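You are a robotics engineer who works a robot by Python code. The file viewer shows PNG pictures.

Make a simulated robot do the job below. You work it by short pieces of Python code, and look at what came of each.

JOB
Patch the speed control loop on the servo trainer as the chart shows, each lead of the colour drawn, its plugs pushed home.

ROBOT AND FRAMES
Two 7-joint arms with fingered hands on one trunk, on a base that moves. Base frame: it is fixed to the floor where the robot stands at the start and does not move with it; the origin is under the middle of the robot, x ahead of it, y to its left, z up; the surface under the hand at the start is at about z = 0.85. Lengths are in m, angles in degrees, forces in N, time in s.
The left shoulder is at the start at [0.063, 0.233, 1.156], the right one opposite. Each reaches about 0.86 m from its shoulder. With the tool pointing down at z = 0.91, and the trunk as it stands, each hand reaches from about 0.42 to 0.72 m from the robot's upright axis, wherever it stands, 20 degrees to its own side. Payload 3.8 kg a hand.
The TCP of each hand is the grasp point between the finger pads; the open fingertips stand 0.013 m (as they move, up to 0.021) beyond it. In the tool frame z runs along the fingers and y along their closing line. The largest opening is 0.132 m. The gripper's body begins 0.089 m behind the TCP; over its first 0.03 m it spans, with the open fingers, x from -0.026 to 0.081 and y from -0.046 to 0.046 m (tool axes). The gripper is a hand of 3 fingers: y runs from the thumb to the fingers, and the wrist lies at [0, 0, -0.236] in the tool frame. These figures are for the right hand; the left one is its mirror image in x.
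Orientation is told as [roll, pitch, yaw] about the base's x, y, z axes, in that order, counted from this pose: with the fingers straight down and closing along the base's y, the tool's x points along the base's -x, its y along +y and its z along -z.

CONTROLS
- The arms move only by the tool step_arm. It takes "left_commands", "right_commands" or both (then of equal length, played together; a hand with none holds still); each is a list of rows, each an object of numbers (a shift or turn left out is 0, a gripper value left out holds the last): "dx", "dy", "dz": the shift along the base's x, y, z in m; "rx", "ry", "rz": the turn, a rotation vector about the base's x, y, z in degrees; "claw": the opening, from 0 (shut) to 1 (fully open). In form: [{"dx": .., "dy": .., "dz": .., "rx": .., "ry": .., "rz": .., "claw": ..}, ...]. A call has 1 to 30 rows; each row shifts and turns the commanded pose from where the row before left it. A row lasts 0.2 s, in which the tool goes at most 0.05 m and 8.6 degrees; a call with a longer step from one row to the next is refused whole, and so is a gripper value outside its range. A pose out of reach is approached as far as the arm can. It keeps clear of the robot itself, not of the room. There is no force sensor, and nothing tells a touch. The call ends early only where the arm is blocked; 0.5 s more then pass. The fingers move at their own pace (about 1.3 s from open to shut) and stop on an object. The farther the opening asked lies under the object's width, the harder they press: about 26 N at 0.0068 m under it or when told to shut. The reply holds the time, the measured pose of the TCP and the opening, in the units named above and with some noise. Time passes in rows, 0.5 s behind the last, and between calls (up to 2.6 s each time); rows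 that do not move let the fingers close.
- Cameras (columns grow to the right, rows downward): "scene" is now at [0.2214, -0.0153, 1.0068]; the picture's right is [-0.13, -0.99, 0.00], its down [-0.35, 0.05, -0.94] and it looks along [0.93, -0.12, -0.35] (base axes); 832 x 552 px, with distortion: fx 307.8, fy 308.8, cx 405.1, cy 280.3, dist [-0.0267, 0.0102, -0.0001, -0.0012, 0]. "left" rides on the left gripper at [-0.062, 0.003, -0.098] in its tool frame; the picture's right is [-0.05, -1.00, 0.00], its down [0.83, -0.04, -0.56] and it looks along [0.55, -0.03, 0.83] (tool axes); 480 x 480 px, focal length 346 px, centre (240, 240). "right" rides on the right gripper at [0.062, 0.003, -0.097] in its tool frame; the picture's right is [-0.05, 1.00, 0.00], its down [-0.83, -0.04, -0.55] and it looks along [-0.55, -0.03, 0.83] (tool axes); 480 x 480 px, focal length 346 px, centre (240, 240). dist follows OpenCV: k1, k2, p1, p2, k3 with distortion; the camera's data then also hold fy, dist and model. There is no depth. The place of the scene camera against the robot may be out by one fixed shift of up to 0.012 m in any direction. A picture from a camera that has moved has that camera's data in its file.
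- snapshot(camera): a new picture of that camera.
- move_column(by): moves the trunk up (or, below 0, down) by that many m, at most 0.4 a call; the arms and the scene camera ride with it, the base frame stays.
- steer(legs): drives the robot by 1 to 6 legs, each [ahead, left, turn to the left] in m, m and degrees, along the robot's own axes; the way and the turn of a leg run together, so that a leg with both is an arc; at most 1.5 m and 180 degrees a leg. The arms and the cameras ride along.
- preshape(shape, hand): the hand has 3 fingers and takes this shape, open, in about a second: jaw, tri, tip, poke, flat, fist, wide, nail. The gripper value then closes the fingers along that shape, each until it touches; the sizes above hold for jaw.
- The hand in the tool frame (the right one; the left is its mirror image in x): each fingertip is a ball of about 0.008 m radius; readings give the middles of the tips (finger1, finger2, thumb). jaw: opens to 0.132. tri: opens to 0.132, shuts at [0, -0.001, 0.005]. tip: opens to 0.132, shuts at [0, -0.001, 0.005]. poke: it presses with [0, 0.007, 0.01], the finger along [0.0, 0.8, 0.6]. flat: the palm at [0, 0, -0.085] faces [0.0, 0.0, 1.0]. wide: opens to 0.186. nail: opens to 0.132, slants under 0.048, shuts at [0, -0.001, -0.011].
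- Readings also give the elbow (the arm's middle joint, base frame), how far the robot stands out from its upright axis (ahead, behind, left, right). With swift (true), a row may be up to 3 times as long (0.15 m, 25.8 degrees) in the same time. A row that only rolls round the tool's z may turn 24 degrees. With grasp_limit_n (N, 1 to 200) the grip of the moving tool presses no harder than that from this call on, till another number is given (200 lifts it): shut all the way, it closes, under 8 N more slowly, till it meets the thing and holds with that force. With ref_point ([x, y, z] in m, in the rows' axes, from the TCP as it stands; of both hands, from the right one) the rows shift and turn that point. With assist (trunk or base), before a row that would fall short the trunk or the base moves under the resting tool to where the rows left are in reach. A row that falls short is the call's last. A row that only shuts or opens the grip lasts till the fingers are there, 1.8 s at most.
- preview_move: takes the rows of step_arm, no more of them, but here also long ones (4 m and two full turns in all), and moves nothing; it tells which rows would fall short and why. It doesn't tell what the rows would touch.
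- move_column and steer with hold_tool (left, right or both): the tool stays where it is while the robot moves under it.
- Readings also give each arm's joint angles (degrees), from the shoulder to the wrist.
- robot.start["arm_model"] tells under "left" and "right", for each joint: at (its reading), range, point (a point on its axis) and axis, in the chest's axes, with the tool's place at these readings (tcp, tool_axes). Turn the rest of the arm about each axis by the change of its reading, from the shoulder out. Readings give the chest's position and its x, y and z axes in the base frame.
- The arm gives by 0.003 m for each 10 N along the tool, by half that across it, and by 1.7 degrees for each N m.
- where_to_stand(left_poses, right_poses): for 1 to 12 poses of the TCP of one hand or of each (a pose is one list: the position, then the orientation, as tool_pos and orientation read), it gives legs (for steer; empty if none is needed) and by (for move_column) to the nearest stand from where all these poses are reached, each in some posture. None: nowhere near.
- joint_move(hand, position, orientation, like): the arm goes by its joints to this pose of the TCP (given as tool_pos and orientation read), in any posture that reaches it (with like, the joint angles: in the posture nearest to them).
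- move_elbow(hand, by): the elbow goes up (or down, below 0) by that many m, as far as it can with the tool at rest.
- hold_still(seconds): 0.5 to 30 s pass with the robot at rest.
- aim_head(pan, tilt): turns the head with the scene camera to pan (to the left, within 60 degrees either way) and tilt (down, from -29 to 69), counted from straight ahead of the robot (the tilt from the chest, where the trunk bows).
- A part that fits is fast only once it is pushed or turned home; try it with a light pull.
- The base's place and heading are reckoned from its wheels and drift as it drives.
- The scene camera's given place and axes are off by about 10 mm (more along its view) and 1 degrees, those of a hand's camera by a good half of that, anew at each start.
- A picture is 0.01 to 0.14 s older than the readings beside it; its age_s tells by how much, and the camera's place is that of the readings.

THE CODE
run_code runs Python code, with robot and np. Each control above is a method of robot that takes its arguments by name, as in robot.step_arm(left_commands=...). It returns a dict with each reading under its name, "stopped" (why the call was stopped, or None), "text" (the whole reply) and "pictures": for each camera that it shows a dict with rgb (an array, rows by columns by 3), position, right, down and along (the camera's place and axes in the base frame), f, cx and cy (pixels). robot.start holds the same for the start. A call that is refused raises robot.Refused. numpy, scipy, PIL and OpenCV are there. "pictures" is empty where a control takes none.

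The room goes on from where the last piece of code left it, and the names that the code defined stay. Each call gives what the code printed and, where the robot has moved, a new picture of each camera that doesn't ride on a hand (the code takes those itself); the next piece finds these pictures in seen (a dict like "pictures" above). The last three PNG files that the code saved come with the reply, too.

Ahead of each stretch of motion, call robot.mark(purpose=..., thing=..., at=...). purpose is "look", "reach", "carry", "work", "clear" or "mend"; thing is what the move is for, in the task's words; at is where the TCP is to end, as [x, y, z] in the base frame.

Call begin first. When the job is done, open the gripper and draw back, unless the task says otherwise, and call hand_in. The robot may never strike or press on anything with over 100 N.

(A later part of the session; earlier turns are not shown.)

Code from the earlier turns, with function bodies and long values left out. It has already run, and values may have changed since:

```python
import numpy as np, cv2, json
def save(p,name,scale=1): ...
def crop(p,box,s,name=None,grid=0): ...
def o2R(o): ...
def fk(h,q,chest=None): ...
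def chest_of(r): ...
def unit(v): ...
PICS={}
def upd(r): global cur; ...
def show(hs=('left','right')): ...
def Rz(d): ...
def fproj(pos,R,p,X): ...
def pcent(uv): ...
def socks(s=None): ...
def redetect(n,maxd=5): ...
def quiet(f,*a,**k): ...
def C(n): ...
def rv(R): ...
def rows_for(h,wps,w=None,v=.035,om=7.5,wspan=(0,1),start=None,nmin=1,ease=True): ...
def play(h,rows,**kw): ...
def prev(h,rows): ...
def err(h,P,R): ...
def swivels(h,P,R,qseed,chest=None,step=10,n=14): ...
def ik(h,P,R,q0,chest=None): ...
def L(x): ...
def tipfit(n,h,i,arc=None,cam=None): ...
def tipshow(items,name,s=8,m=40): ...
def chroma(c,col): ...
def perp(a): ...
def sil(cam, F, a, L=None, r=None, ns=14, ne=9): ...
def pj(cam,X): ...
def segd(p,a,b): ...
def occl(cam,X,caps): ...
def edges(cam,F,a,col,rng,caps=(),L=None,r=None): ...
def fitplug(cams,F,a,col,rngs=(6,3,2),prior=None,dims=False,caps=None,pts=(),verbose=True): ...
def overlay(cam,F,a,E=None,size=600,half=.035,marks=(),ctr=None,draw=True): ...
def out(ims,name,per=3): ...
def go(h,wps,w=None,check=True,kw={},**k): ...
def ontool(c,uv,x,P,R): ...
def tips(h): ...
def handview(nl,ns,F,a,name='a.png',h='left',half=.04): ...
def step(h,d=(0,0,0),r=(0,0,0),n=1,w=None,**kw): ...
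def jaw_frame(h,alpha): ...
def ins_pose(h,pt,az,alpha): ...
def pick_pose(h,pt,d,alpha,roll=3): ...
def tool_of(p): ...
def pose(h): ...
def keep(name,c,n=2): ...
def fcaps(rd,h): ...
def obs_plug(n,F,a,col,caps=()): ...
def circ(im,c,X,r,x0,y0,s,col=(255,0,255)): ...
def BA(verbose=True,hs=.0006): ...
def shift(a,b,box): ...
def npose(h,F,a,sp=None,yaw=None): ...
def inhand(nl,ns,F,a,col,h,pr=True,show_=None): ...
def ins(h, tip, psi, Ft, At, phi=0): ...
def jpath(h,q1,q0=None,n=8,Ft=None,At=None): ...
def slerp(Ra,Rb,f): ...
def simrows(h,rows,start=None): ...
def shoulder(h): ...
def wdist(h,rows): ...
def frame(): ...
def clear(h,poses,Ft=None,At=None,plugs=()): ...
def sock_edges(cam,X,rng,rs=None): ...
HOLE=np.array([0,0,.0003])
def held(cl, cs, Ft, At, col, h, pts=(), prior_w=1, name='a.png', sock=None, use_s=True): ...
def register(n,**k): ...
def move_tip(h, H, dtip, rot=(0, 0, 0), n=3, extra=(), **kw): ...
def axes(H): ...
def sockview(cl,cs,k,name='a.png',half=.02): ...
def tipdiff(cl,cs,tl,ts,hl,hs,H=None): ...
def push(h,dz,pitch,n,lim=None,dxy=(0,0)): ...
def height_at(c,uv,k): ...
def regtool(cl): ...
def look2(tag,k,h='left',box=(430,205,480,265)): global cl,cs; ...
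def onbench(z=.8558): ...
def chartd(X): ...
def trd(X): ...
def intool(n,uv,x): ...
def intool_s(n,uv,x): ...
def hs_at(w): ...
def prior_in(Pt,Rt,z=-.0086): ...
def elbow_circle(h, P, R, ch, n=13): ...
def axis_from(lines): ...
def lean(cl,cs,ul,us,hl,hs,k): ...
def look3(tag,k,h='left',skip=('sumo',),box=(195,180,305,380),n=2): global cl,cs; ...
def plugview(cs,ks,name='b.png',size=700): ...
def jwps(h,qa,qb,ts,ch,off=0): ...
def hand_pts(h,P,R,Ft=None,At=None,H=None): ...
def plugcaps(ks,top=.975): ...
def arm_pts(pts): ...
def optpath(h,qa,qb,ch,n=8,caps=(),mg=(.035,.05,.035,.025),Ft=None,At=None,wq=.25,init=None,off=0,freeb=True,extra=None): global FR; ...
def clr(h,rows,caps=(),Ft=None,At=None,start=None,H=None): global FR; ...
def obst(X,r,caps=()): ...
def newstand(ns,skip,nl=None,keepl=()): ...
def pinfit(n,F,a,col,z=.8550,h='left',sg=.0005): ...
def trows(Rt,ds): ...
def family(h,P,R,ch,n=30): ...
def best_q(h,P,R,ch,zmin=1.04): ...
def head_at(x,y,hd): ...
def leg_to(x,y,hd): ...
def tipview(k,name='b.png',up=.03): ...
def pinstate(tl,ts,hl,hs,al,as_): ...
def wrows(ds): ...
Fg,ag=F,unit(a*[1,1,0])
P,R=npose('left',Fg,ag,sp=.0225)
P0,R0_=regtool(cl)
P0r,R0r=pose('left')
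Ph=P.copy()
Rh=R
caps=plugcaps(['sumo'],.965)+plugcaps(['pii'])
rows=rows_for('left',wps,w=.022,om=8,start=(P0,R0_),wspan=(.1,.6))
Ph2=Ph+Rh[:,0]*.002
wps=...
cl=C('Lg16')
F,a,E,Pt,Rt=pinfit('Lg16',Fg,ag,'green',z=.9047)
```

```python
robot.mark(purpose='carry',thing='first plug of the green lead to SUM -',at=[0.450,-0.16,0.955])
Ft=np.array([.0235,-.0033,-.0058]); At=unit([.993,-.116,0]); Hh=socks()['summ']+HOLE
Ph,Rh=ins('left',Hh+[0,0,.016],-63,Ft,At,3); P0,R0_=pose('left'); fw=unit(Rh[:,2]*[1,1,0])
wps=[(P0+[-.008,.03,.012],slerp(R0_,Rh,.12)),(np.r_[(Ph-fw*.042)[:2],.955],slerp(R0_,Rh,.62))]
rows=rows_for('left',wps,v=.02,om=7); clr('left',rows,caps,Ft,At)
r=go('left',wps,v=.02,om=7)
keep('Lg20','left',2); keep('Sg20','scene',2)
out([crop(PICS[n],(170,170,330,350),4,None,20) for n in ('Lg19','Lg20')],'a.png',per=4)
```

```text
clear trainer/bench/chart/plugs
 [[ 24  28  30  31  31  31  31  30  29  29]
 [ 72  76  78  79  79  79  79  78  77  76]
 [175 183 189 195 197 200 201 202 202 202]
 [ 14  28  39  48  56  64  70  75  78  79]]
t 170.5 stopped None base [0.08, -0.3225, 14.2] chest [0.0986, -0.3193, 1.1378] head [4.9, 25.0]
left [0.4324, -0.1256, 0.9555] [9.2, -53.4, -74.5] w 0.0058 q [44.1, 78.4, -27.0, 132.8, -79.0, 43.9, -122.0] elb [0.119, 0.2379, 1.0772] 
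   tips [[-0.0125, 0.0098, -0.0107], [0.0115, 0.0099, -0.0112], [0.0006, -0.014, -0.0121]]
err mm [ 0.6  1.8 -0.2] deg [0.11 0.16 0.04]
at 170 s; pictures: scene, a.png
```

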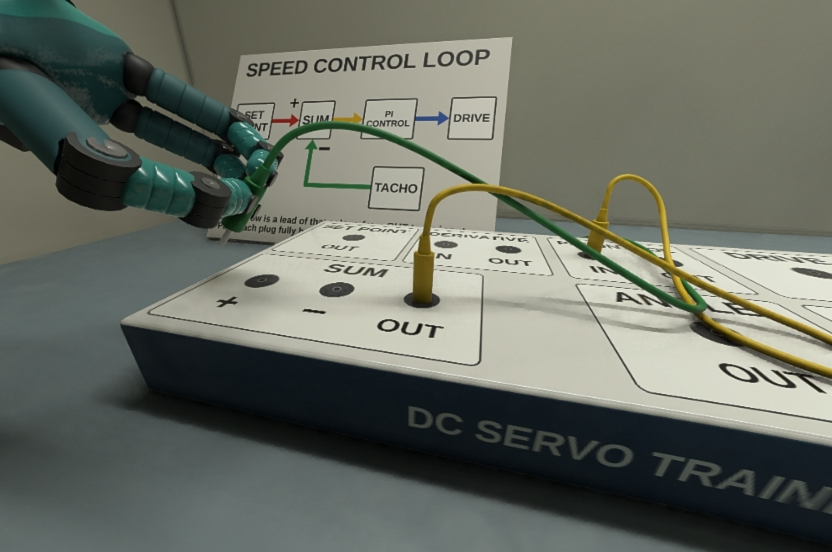

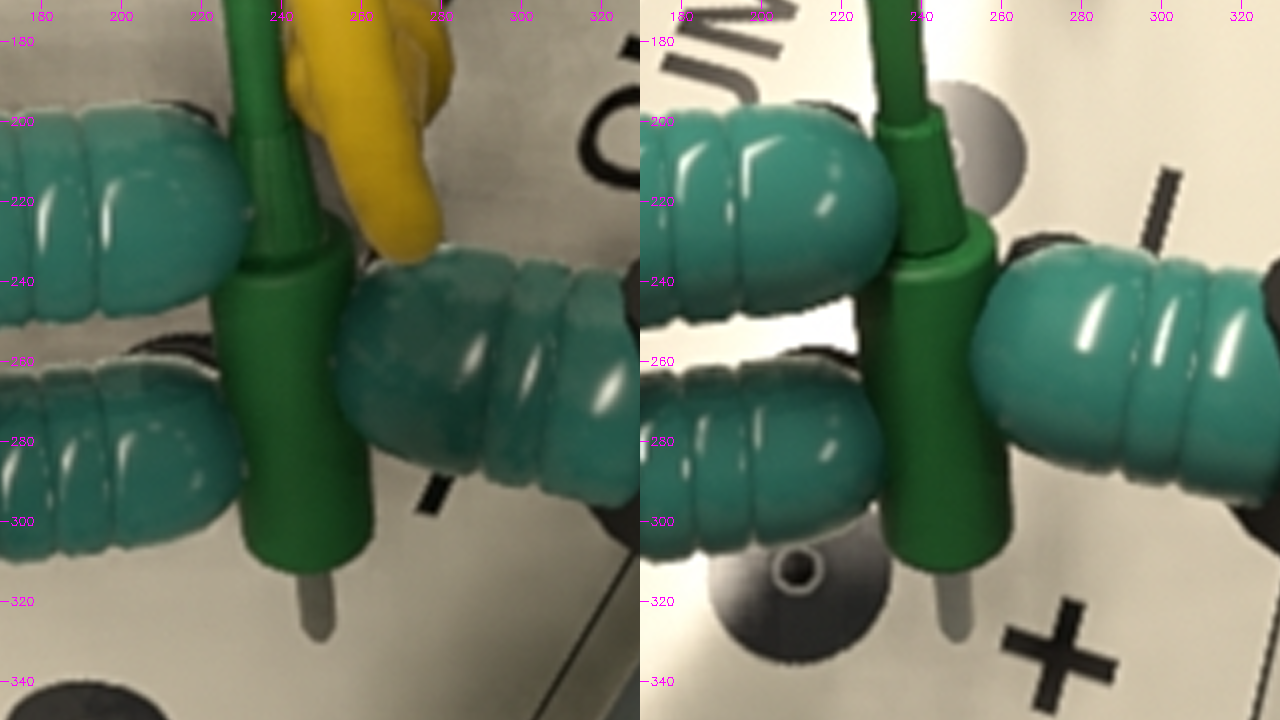

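```python
P0,R0_=pose('left')
wps=[(P0+(Ph-P0)*.6+[0,0,.002],slerp(R0_,Rh,.45)),(Ph,Rh)]
r=go('left',wps,v=.015,om=6)
keep('Lg21','left',2); keep('Sg21','scene',2)
SK_=['sumo','pii']; cl=register('Lg21',skip=SK_+['summ']); cs=register('Sg21',skip=SK_+['summ']); tipview('summ',up=.02)
out([crop(cl,(190,170,310,370),4,None,10),crop(cs,(290,150,390,283),6,None,10)],'a.png') if False else out([crop(cl,(190,170,310,350),5,None,10),crop(cs,(280,140,390,290),6,None,10)],'a.png')
```

```text
t 172.2 stopped None base [0.08, -0.3225, 14.2] chest [0.0987, -0.3193, 1.1378] head [4.9, 25.0]
left [0.4508, -0.1652, 0.9528] [67.2, -82.7, -130.3] w 0.0057 q [23.2, 51.1, -17.3, 123.1, -61.4, 37.2, -162.3] elb [0.0752, 0.1679, 0.9199] 
   tips [[-0.0125, 0.0098, -0.0107], [0.0115, 0.0099, -0.0112], [0.0001, -0.0116, -0.0121]]
err mm [-0.5 -2.  -0.5] deg [-0.05 -0.26  0.04]
Lg21 reg [ 1.32  2.96 -0.37 -1.38  6.5   1.54 -0.25] {'angle': 20, 'tacho': 36, 'dero': 28, 'pio': 17, 'drive': 33} rms 0.28
Sg21 reg [-0.09  0.36 -0.06  0.55  3.02  1.94  0.02] {'sump': 36, 'angle': 21, 'setp': 36, 'deri': 36, 'dero': 36, 'drive': 25} rms 0.17
hole px [250.6 346.8]
hole px [336.3 288.5]
at 172 s; pictures: scene, b.png, a.png
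```

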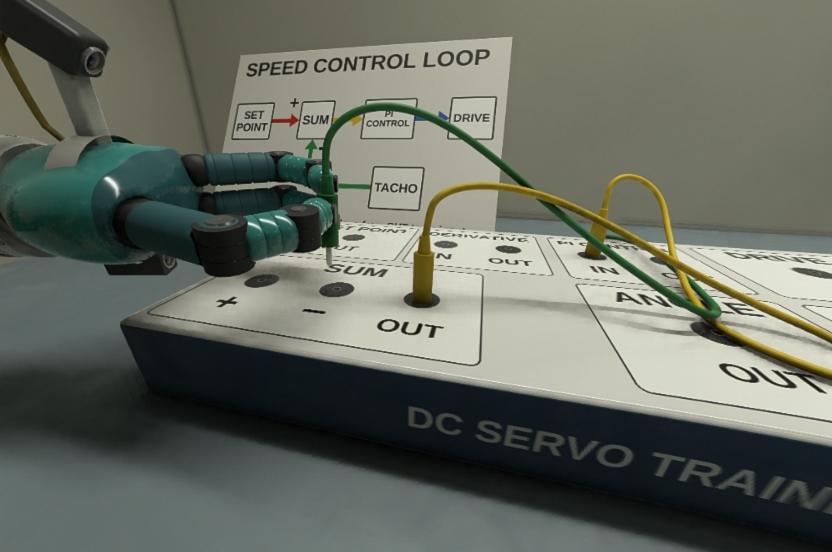

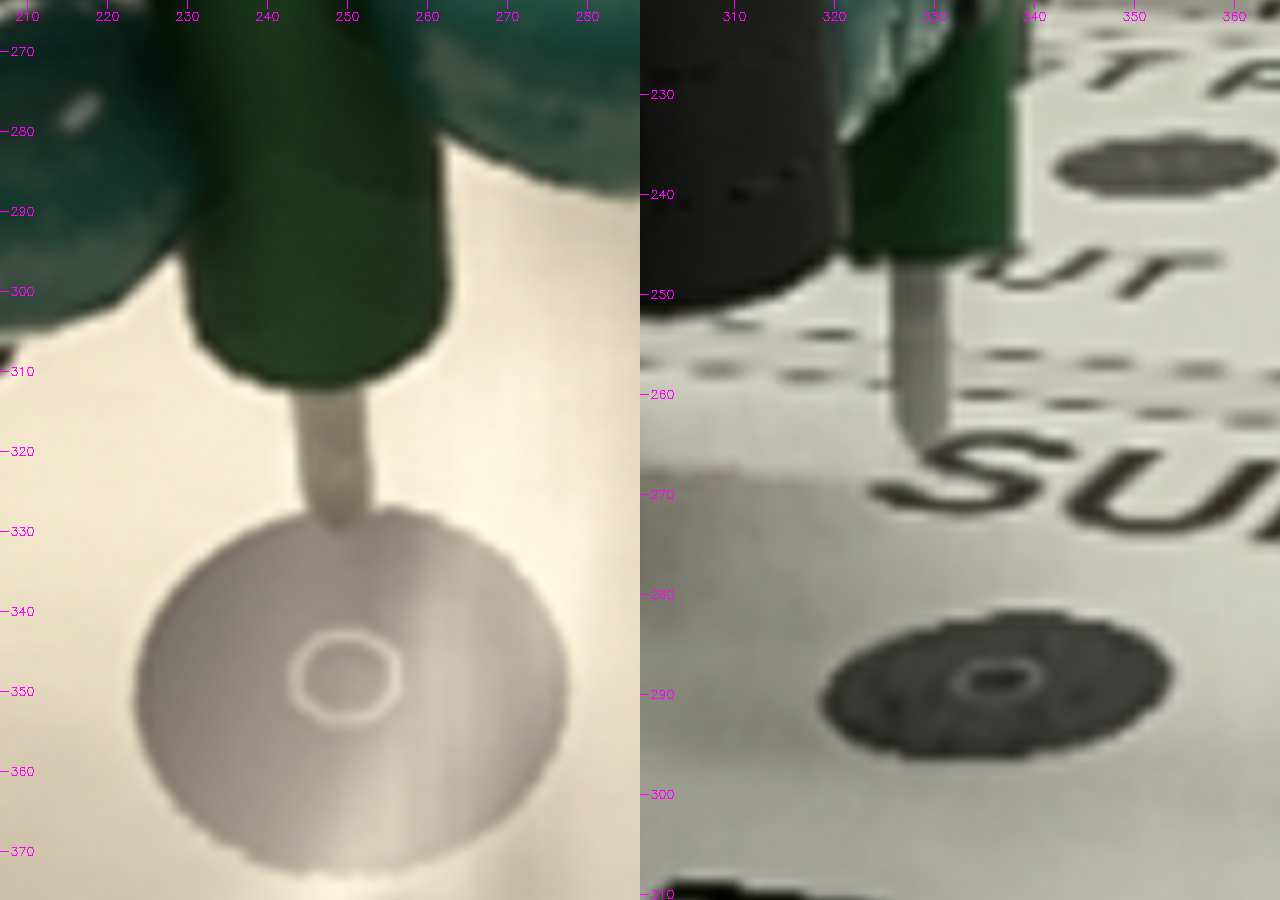

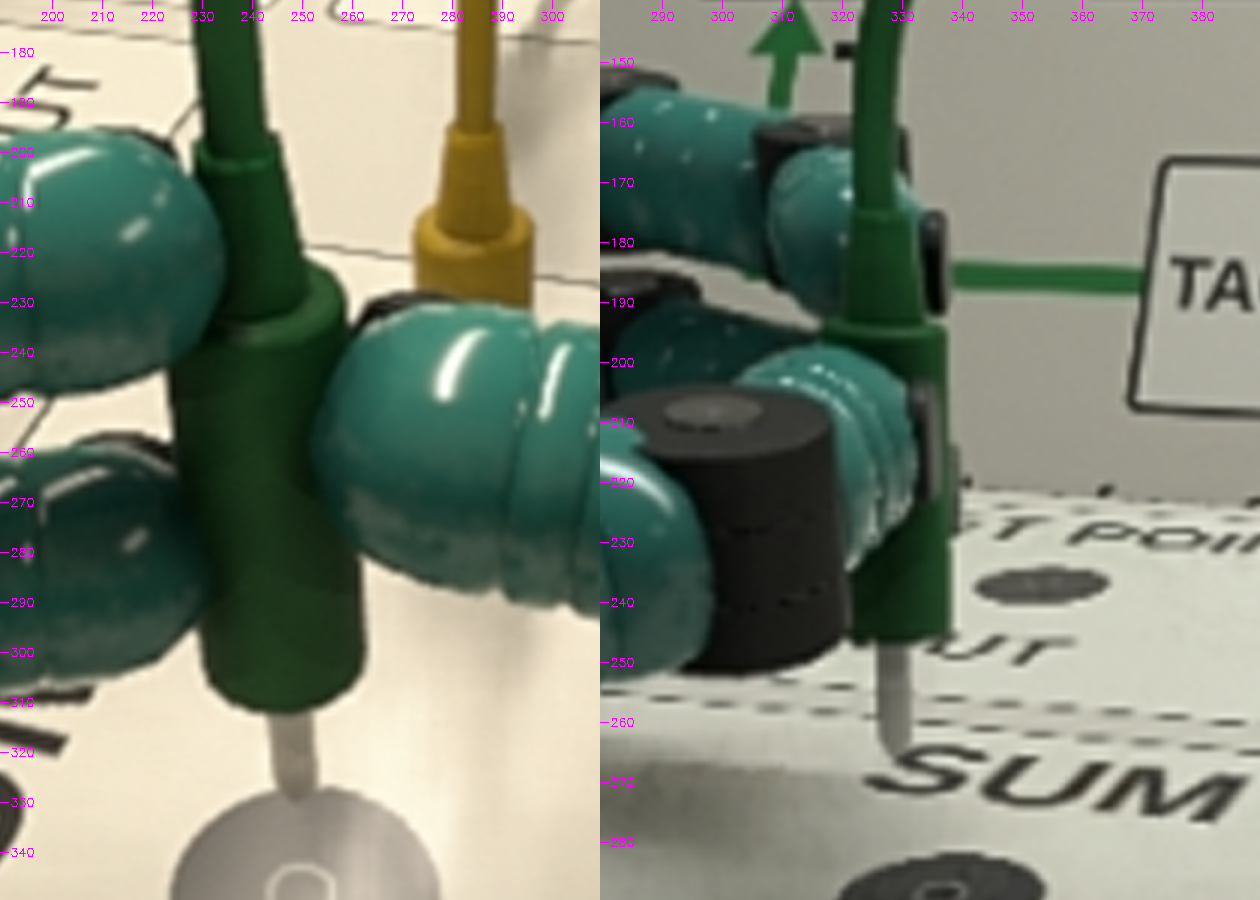

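```python
robot.mark(purpose='work',thing='first plug of the green lead into SUM -',at=[0.450,-0.16,0.918])
S_=pinstate((248.7,325.7),(328.7,263.3),(249.9,348.2),(336.2,288.4),(237,199),(326.5,175))
d,fw,sd=S_['d'],S_['fw'],S_['sd']; f0,l0,z0=-d@fw*1e3,-d@sd*1e3,d[2]*1e3
r=play('left',wrows([(f0*.5,l0*.5,(z0-1.5)*.3),(f0*.5,l0*.5,(z0-1.5)*.45),(0,0,(z0-1.5)*.25)])); show(['left'])
keep('Lg22','left',2); keep('Sg22','scene',2); cl=register('Lg22',skip=SK_+['summ']); cs=register('Sg22',skip=SK_+['summ']); tipview('summ',up=.004)
```

```text
tip-hole mm [-1.75  2.47 16.02] res [ 0.  0.  0. -0.] hole vs model [ 448.3 -154.5  898.6]
tip: fwd -2.99 left -0.45 up 16.02 mm | pin points fwd -4.1 left -0.3 deg | hand pitch 2.9 roll 6.7
in tool: tip [34.7 -5.2 -8.6] a [ 0.992 -0.122 -0.021] axis at x=0 [ 0.  -1.  -7.9] F dist 22.9
t 173.3 stopped None base [0.08, -0.3224, 14.2] chest [0.0989, -0.3191, 1.1373] head [4.9, 25.0]
left [0.454, -0.1674, 0.9379] [66.5, -82.6, -129.7] w 0.0057 q [22.6, 48.7, -17.6, 121.4, -62.7, 38.6, -163.8] elb [0.0736, 0.1597, 0.9101] 
   tips [[-0.0125, 0.0098, -0.0107], [0.0115, 0.0099, -0.0112], [0.0001, -0.0116, -0.0121]]
Lg22 reg [ 1.19  1.64  0.83 -0.65  7.25  1.66 -0.13] {'angle': 22, 'tacho': 36, 'dero': 36, 'pio': 22, 'drive': 36} rms 0.31
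Sg22 reg [-0.14  0.14  0.18  1.54  2.19  1.38  0.01] {'angle': 22, 'setp': 30, 'deri': 36, 'dero': 36, 'drive': 25} rms 0.29
hole px [250.9 330.6]
hole px [336.2 288.2]
at 173 s; pictures: scene, b.png
```

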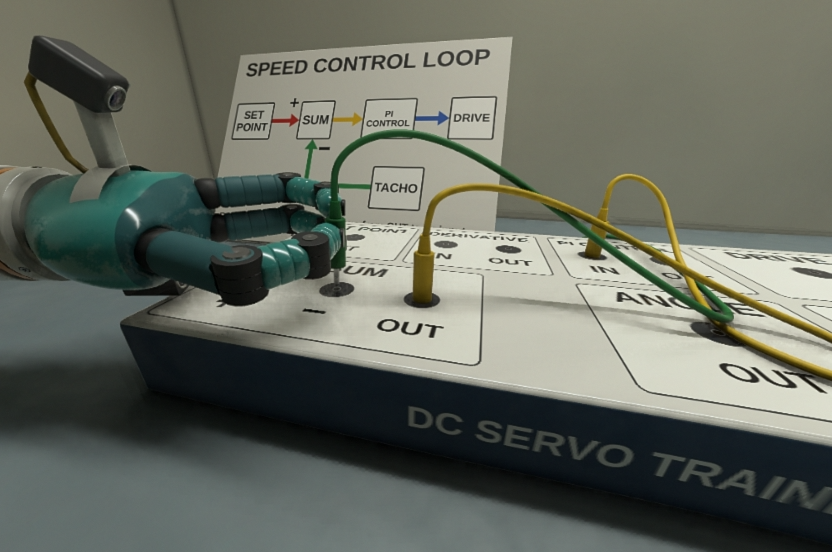

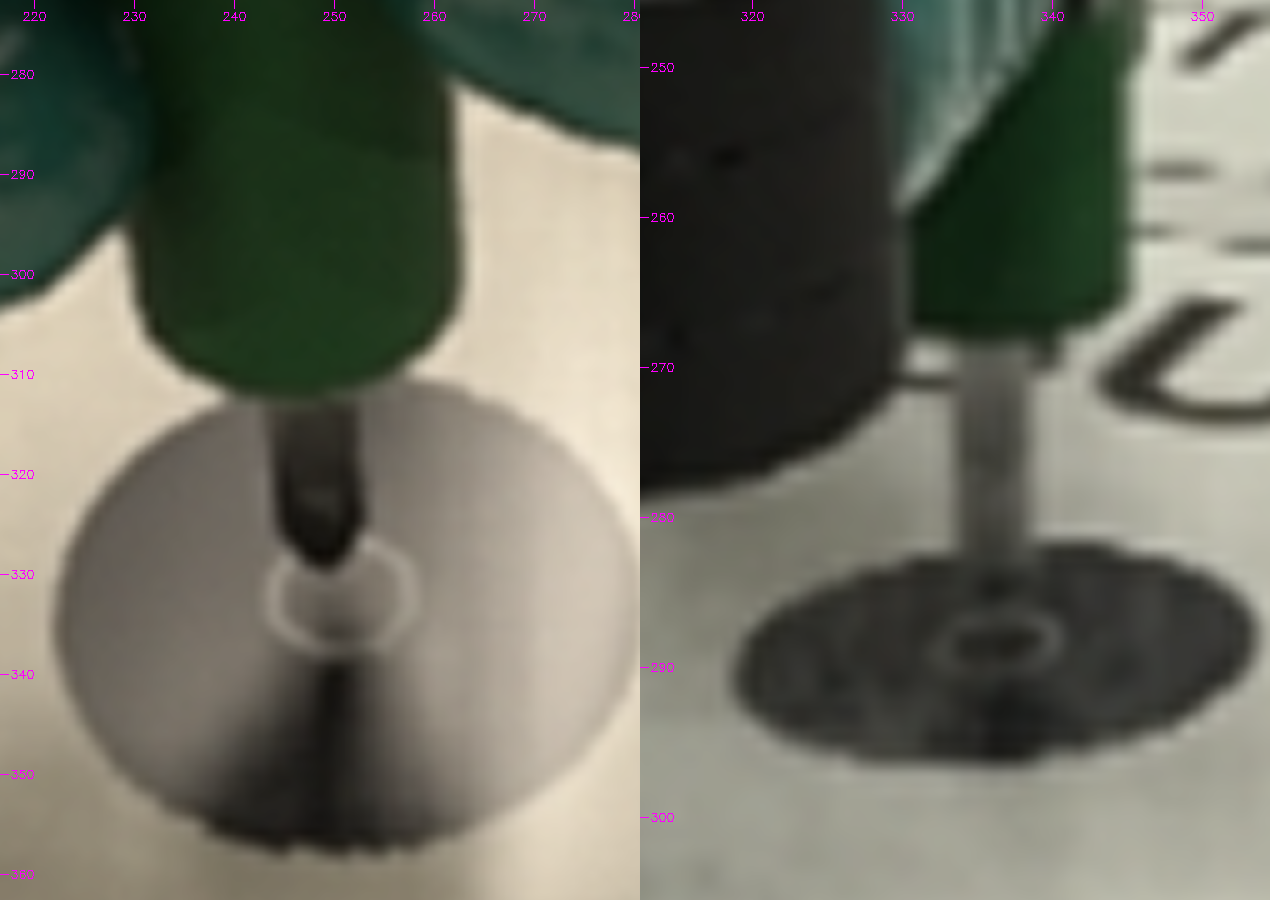

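```python
S_=pinstate((248.6,325.3),(336.1,283.3),(250.8,332.3),(336.3,288.3),(237,199),(336.1,268.5))
d,fw,sd=S_['d'],S_['fw'],S_['sd']; f0,l0,z0=-d@fw*1e3,-d@sd*1e3,d[2]*1e3
assert abs(f0)<1.5 and abs(l0)<1.5
r=play('left',wrows([(f0,l0,z0*.5),(0,0,z0*.5+1.5),(-.6,0,2),(-1,0,1.5)])); show(['left'])
dxy=-fw*.0015
r=push('left',.009,2.,4,10,(float(dxy[0]),float(dxy[1])))
look3('g23','summ',skip=SK_)
```

```text
tip-hole mm [ 0.6  -0.01  1.77] res [ 0.2  0.5  0.2 -0.2] hole vs model [ 448.1 -154.7  898.5]
tip: fwd 0.28 left 0.53 up 1.77 mm | pin points fwd -5.0 left -0.2 deg | hand pitch 3.0 roll 6.7
in tool: tip [35.  -5.3 -8.3] a [ 0.992 -0.122 -0.035] axis at x=0 [ 0.  -1.  -7.1] F dist 23.2
t 174.3 stopped None base [0.08, -0.3225, 14.2] chest [0.0988, -0.3193, 1.1374] head [4.9, 25.0]
left [0.4506, -0.1663, 0.9307] [67.2, -82.7, -130.4] w 0.0056 q [21.9, 48.0, -17.4, 120.8, -62.3, 39.2, -165.2] elb [0.071, 0.1549, 0.9053] 
   tips [[-0.0125, 0.0098, -0.0107], [0.0115, 0.0099, -0.0112], [0.0001, -0.0116, -0.0121]]
t 175.4 stopped None base [0.08, -0.3224, 14.2] chest [0.0985, -0.3194, 1.1374] head [4.9, 25.0]
left [0.4524, -0.1656, 0.9246] [55.7, -81.8, -118.9] w 0.0055 q [22.2, 49.2, -18.2, 120.9, -63.7, 38.9, -164.0] elb [0.0716, 0.1622, 0.9106] 
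   tips [[-0.0125, 0.0098, -0.0107], [0.0115, 0.0099, -0.0112], [0.0001, -0.0116, -0.0121]]
tool [ 0.4528 -0.1612  0.924 ] pitch 4.74 roll 6.78
hole px [247.6 301.3] [336.4 287.8] home shoulder px [332.  243.3]
at 175 s; pictures: scene, a.png
```

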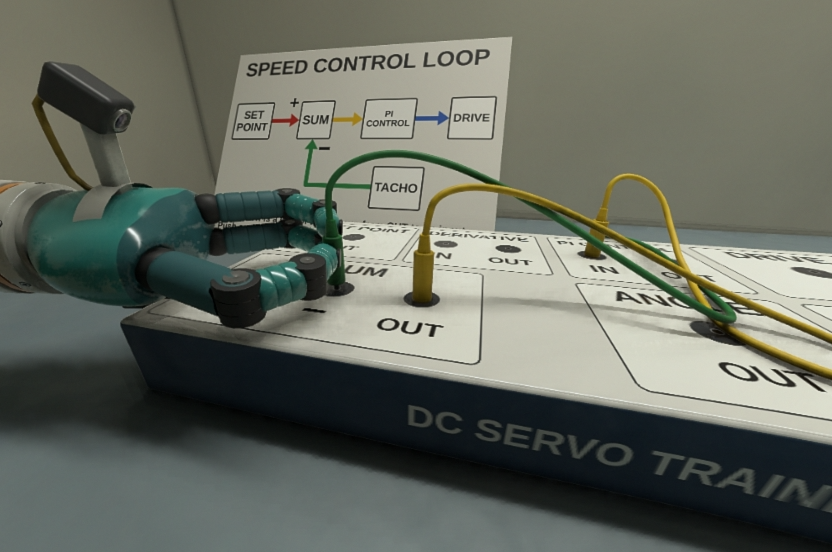

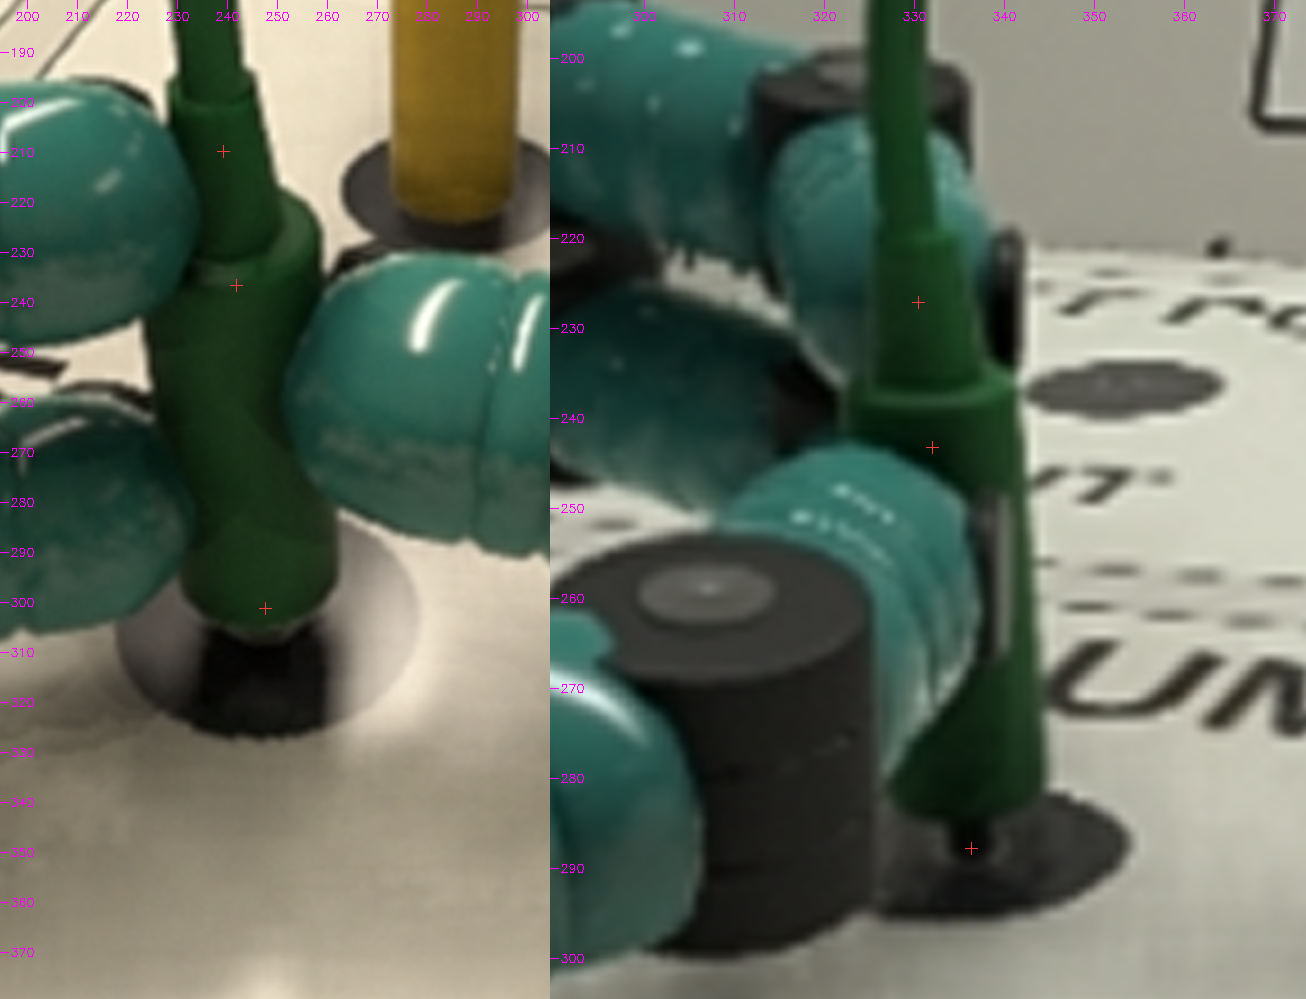

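```python
r=push('left',.0095,1.3,4,10,(0,0))
look3('g24','summ',skip=SK_)
```

```text
t 176.6 stopped None base [0.08, -0.3225, 14.2] chest [0.0981, -0.3195, 1.1374] head [4.9, 25.0]
left [0.4516, -0.1639, 0.9189] [48.2, -81.0, -111.5] w 0.0055 q [22.5, 49.9, -19.0, 120.8, -64.8, 38.5, -163.0] elb [0.0721, 0.1625, 0.913] 
   tips [[-0.0122, 0.0113, -0.0118], [0.0115, 0.0099, -0.0112], [0.0001, -0.0116, -0.0121]]
tool [ 0.4525 -0.1611  0.9175] pitch 6.08 roll 6.68
hole px [245.7 288.1] [336.4 287.8] home shoulder px [332.  243.4]
at 177 s; pictures: scene, a.png
```

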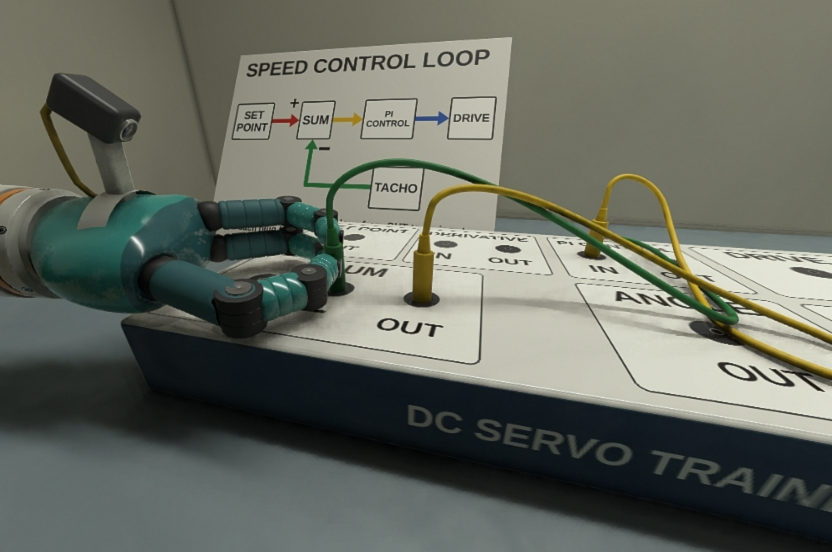

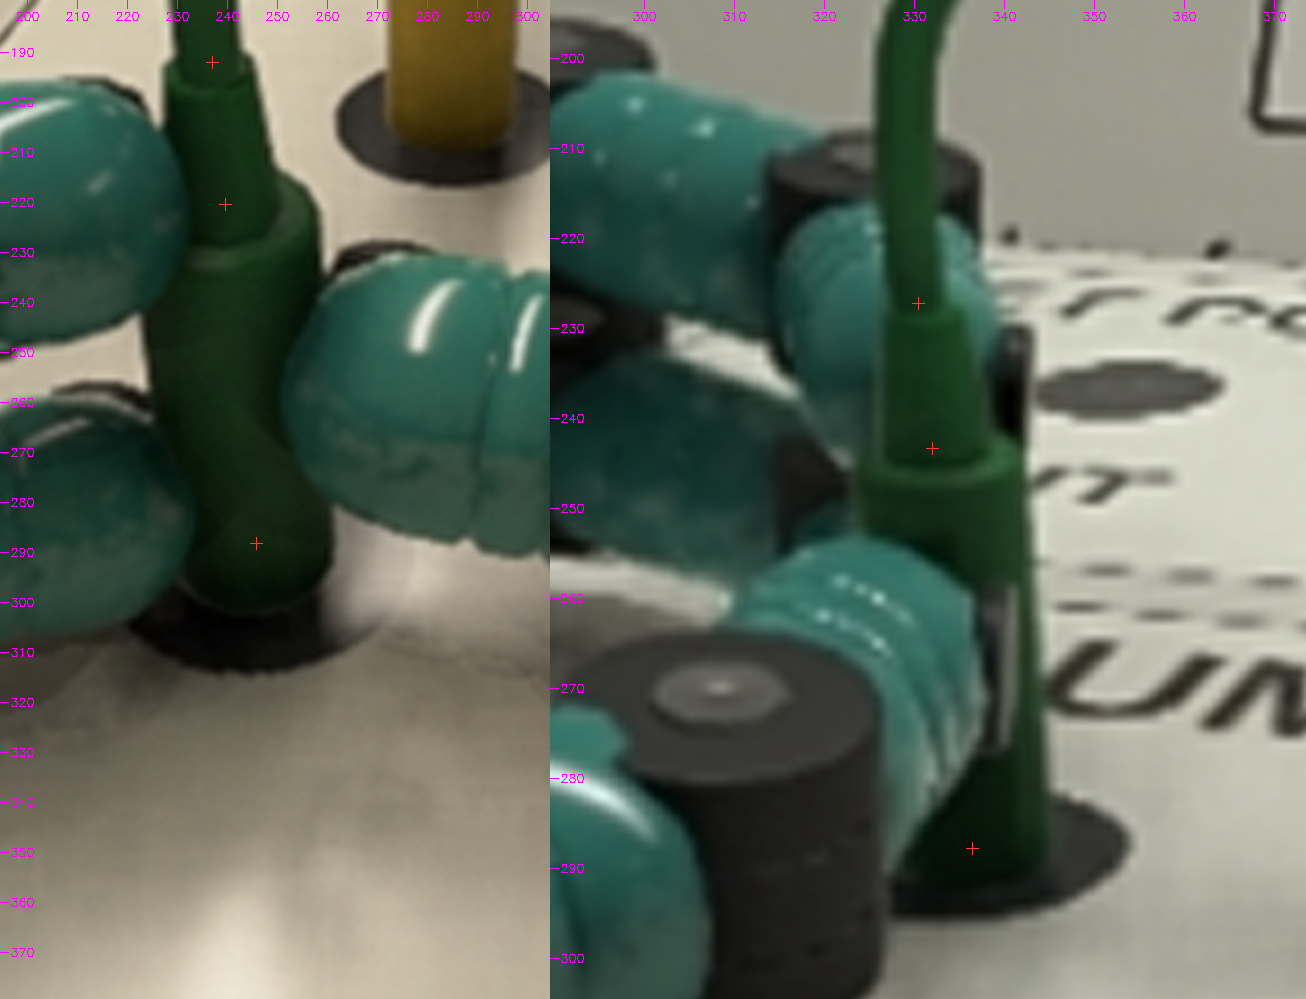

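```python
r=push('left',-.0074,0,3,10)
look3('g25','summ',skip=SK_); plugview(cs,['summ','sumo'])
```

```text
t 177.5 stopped None base [0.08, -0.3225, 14.2] chest [0.099, -0.3192, 1.1371] head [4.9, 25.0]
left [0.4513, -0.1643, 0.9194] [45.5, -80.7, -108.9] w 0.0055 q [22.7, 50.5, -19.0, 121.2, -65.2, 38.4, -162.1] elb [0.0731, 0.1635, 0.9176] 
   tips [[-0.0122, 0.0113, -0.0118], [0.0115, 0.0099, -0.0112], [0.0001, -0.0116, -0.0121]]
tool [ 0.4524 -0.161   0.918 ] pitch 6.44 roll 6.51
hole px [245.6 288.4] [336.3 287.2] home shoulder px [331.9 242.6]
at 178 s; pictures: scene, a.png, b.png
```

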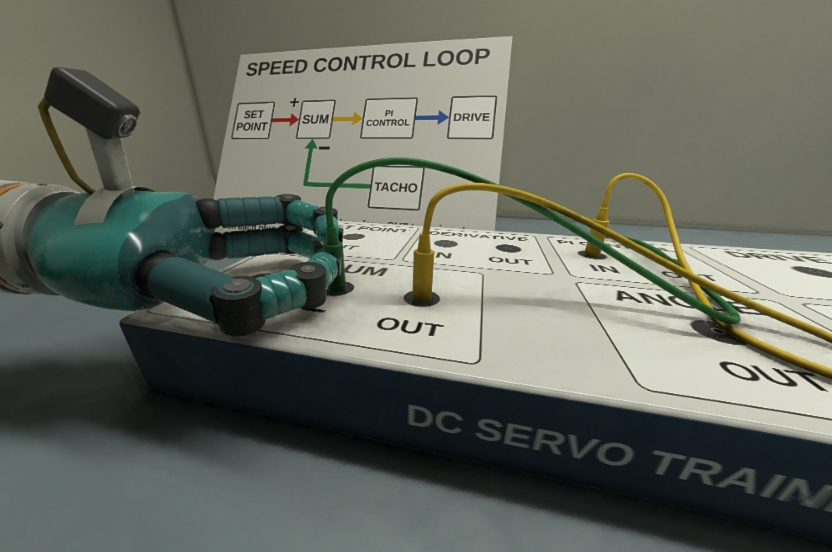

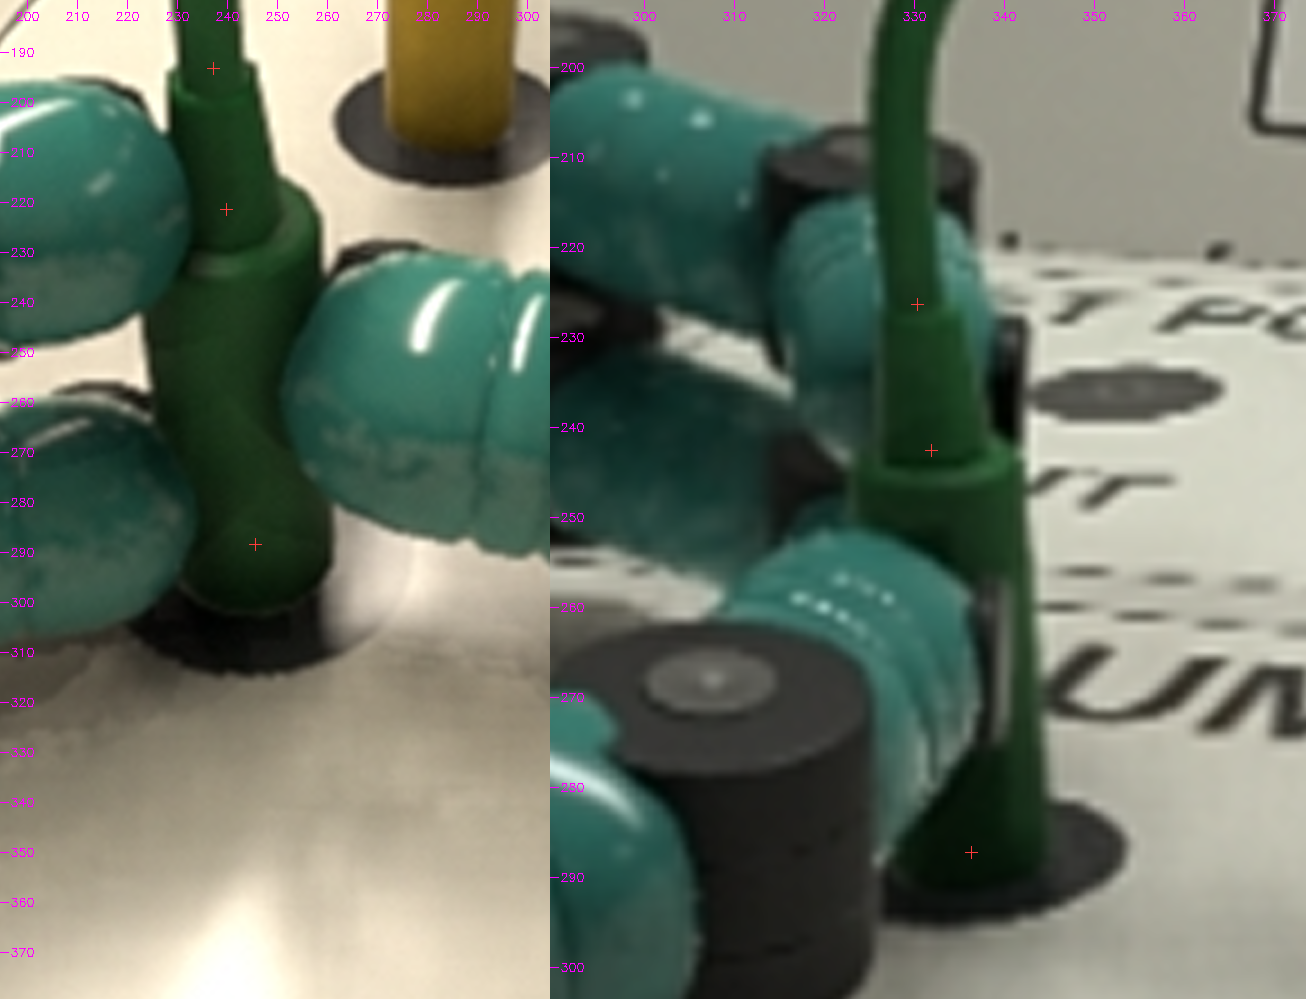

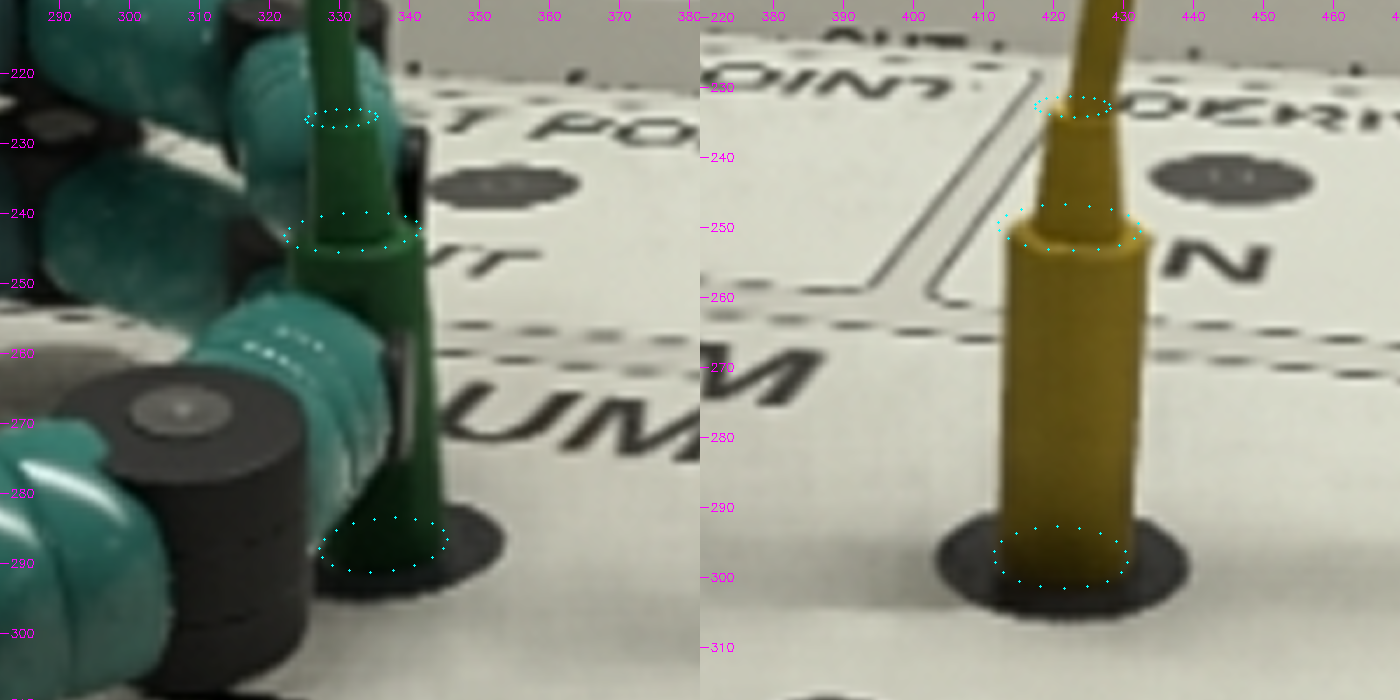

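```python
keep('Rg1','right',2); save(PICS['Rg1'],'a.png',2); show(['right']); save(PICS['Lg25'],'b.png',2)
```

```text
t 177.5 stopped None base [0.08, -0.3225, 14.2] chest [0.099, -0.3192, 1.1371] head [4.9, 25.0]
right [0.5679, -0.7223, 1.1371] [-0.1, -0.1, 14.3] w 0.1317 q [29.8, 112.0, 11.6, 89.0, -67.8, 111.1, 102.1] elb [0.3106, -0.8194, 1.2543] 
   tips [[0.0121, 0.0737, 0.0052], [-0.0119, 0.0744, 0.0048], [0.0002, -0.0743, 0.0043]]
at 178 s; pictures: a.png, b.png
```

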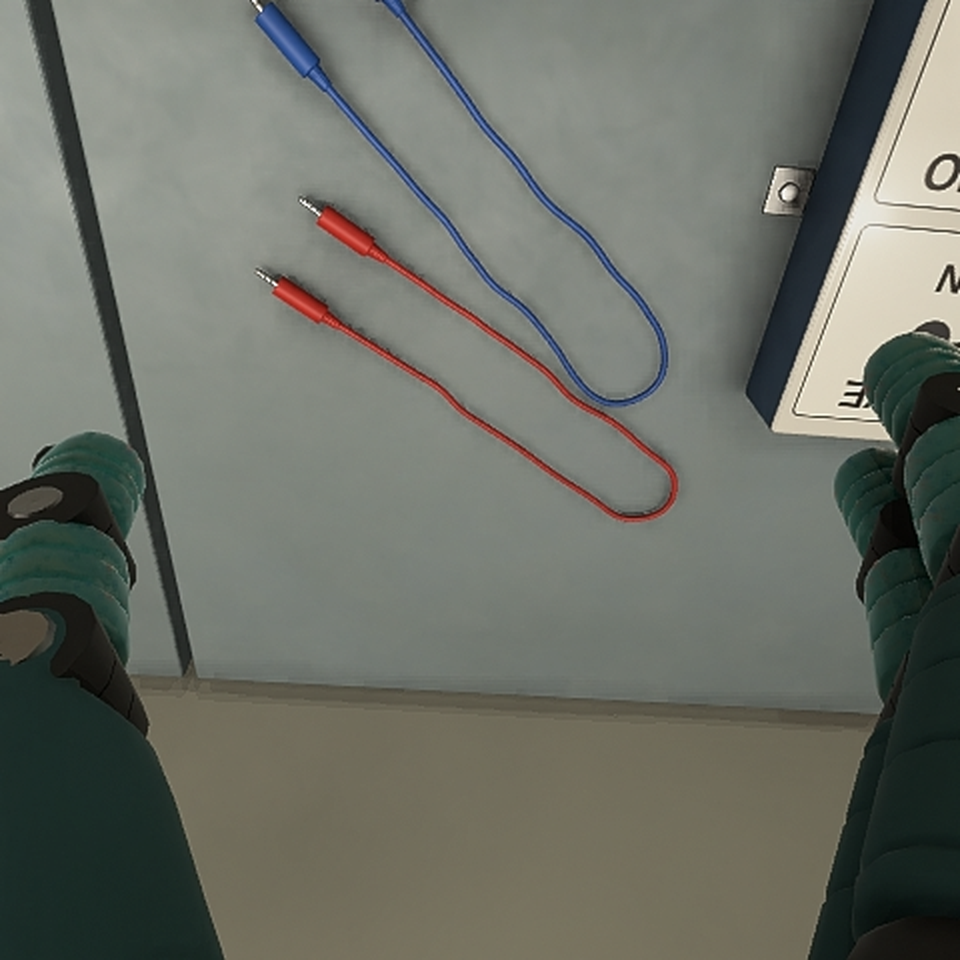

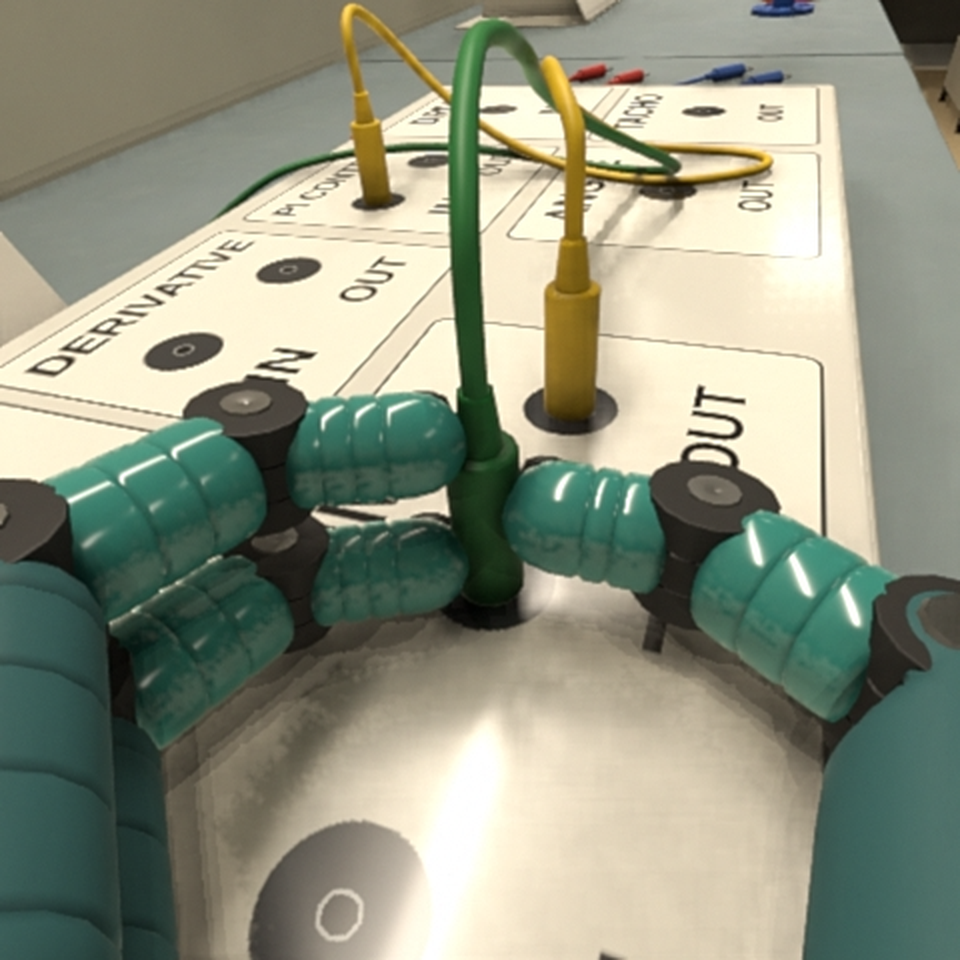

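```python
qt=np.array([80,55,-50,90,-100,95,-60.]); M=np.diag([1,-1,1.])
pl,rl,_=fk('left',qt); pr,rr,_=fk('right',qt); print(pl,pr,'\n',(M@rl).round(2),'\n',rr.round(2))
robot.mark(purpose='clear',thing='first plug of the green lead',at=[0.43,-0.09,1.06])
r=play('left',[dict(claw=.022/.132)],grasp_limit_n=200)
P0,R0_=pose('left'); fw=unit(R0_[:,2]*[1,1,0]); Rv=o2R([0,0,-50])
wps=[(P0-fw*.026+[0,0,.007],R0_),(P0-fw*.052+[0,0,.055],slerp(R0_,Rv,.1)),(np.array([.44,-.085,1.06]),slerp(R0_,Rv,.42))]
caps=plugcaps(['sumo','summ','pii'],.98)
rows=rows_for('left',wps,v=.03,om=7.5); clr('left',rows,caps)
r=go('left',wps,v=.03,om=7.5)
keep('Lg26','left',2); keep('Sg26','scene',2); save(PICS['Lg26'],'a.png',2)
```

```text
[ 0.581   0.2007 -0.0745] [ 0.581  -0.2006 -0.0745] 
 [[-0.89  0.32  0.33]
 [-0.32 -0.95  0.06]
 [-0.34  0.05 -0.94]] 
 [[ 0.89  0.32  0.33]
 [ 0.32 -0.95  0.06]
 [ 0.34  0.05 -0.94]]
clear trainer/bench/chart/plugs
 [[  4  23  50  76 101 126 145 152]
 [ 52  71  98 124 149 173 192 200]
 [167 185 204 219 232 242 247 249]
 [  8  25  35  47  61  77  91  97]]
t 181.3 stopped None base [0.08, -0.3225, 14.2] chest [0.0992, -0.3195, 1.1363] head [4.9, 25.0]
left [0.4404, -0.087, 1.0599] [1.7, -48.5, -60.5] w 0.021 q [55.7, 88.5, -17.7, 130.2, -65.1, 55.3, -108.6] elb [0.1188, 0.2447, 1.1479] 
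   tips [[-0.0127, 0.0195, -0.0113], [0.0119, 0.0195, -0.0109], [-0.0004, -0.0206, -0.0121]]
err mm [-0.5 -1.7 -1.4] deg [-0.05  0.21 -0.06]
at 181 s; pictures: scene, a.png
```

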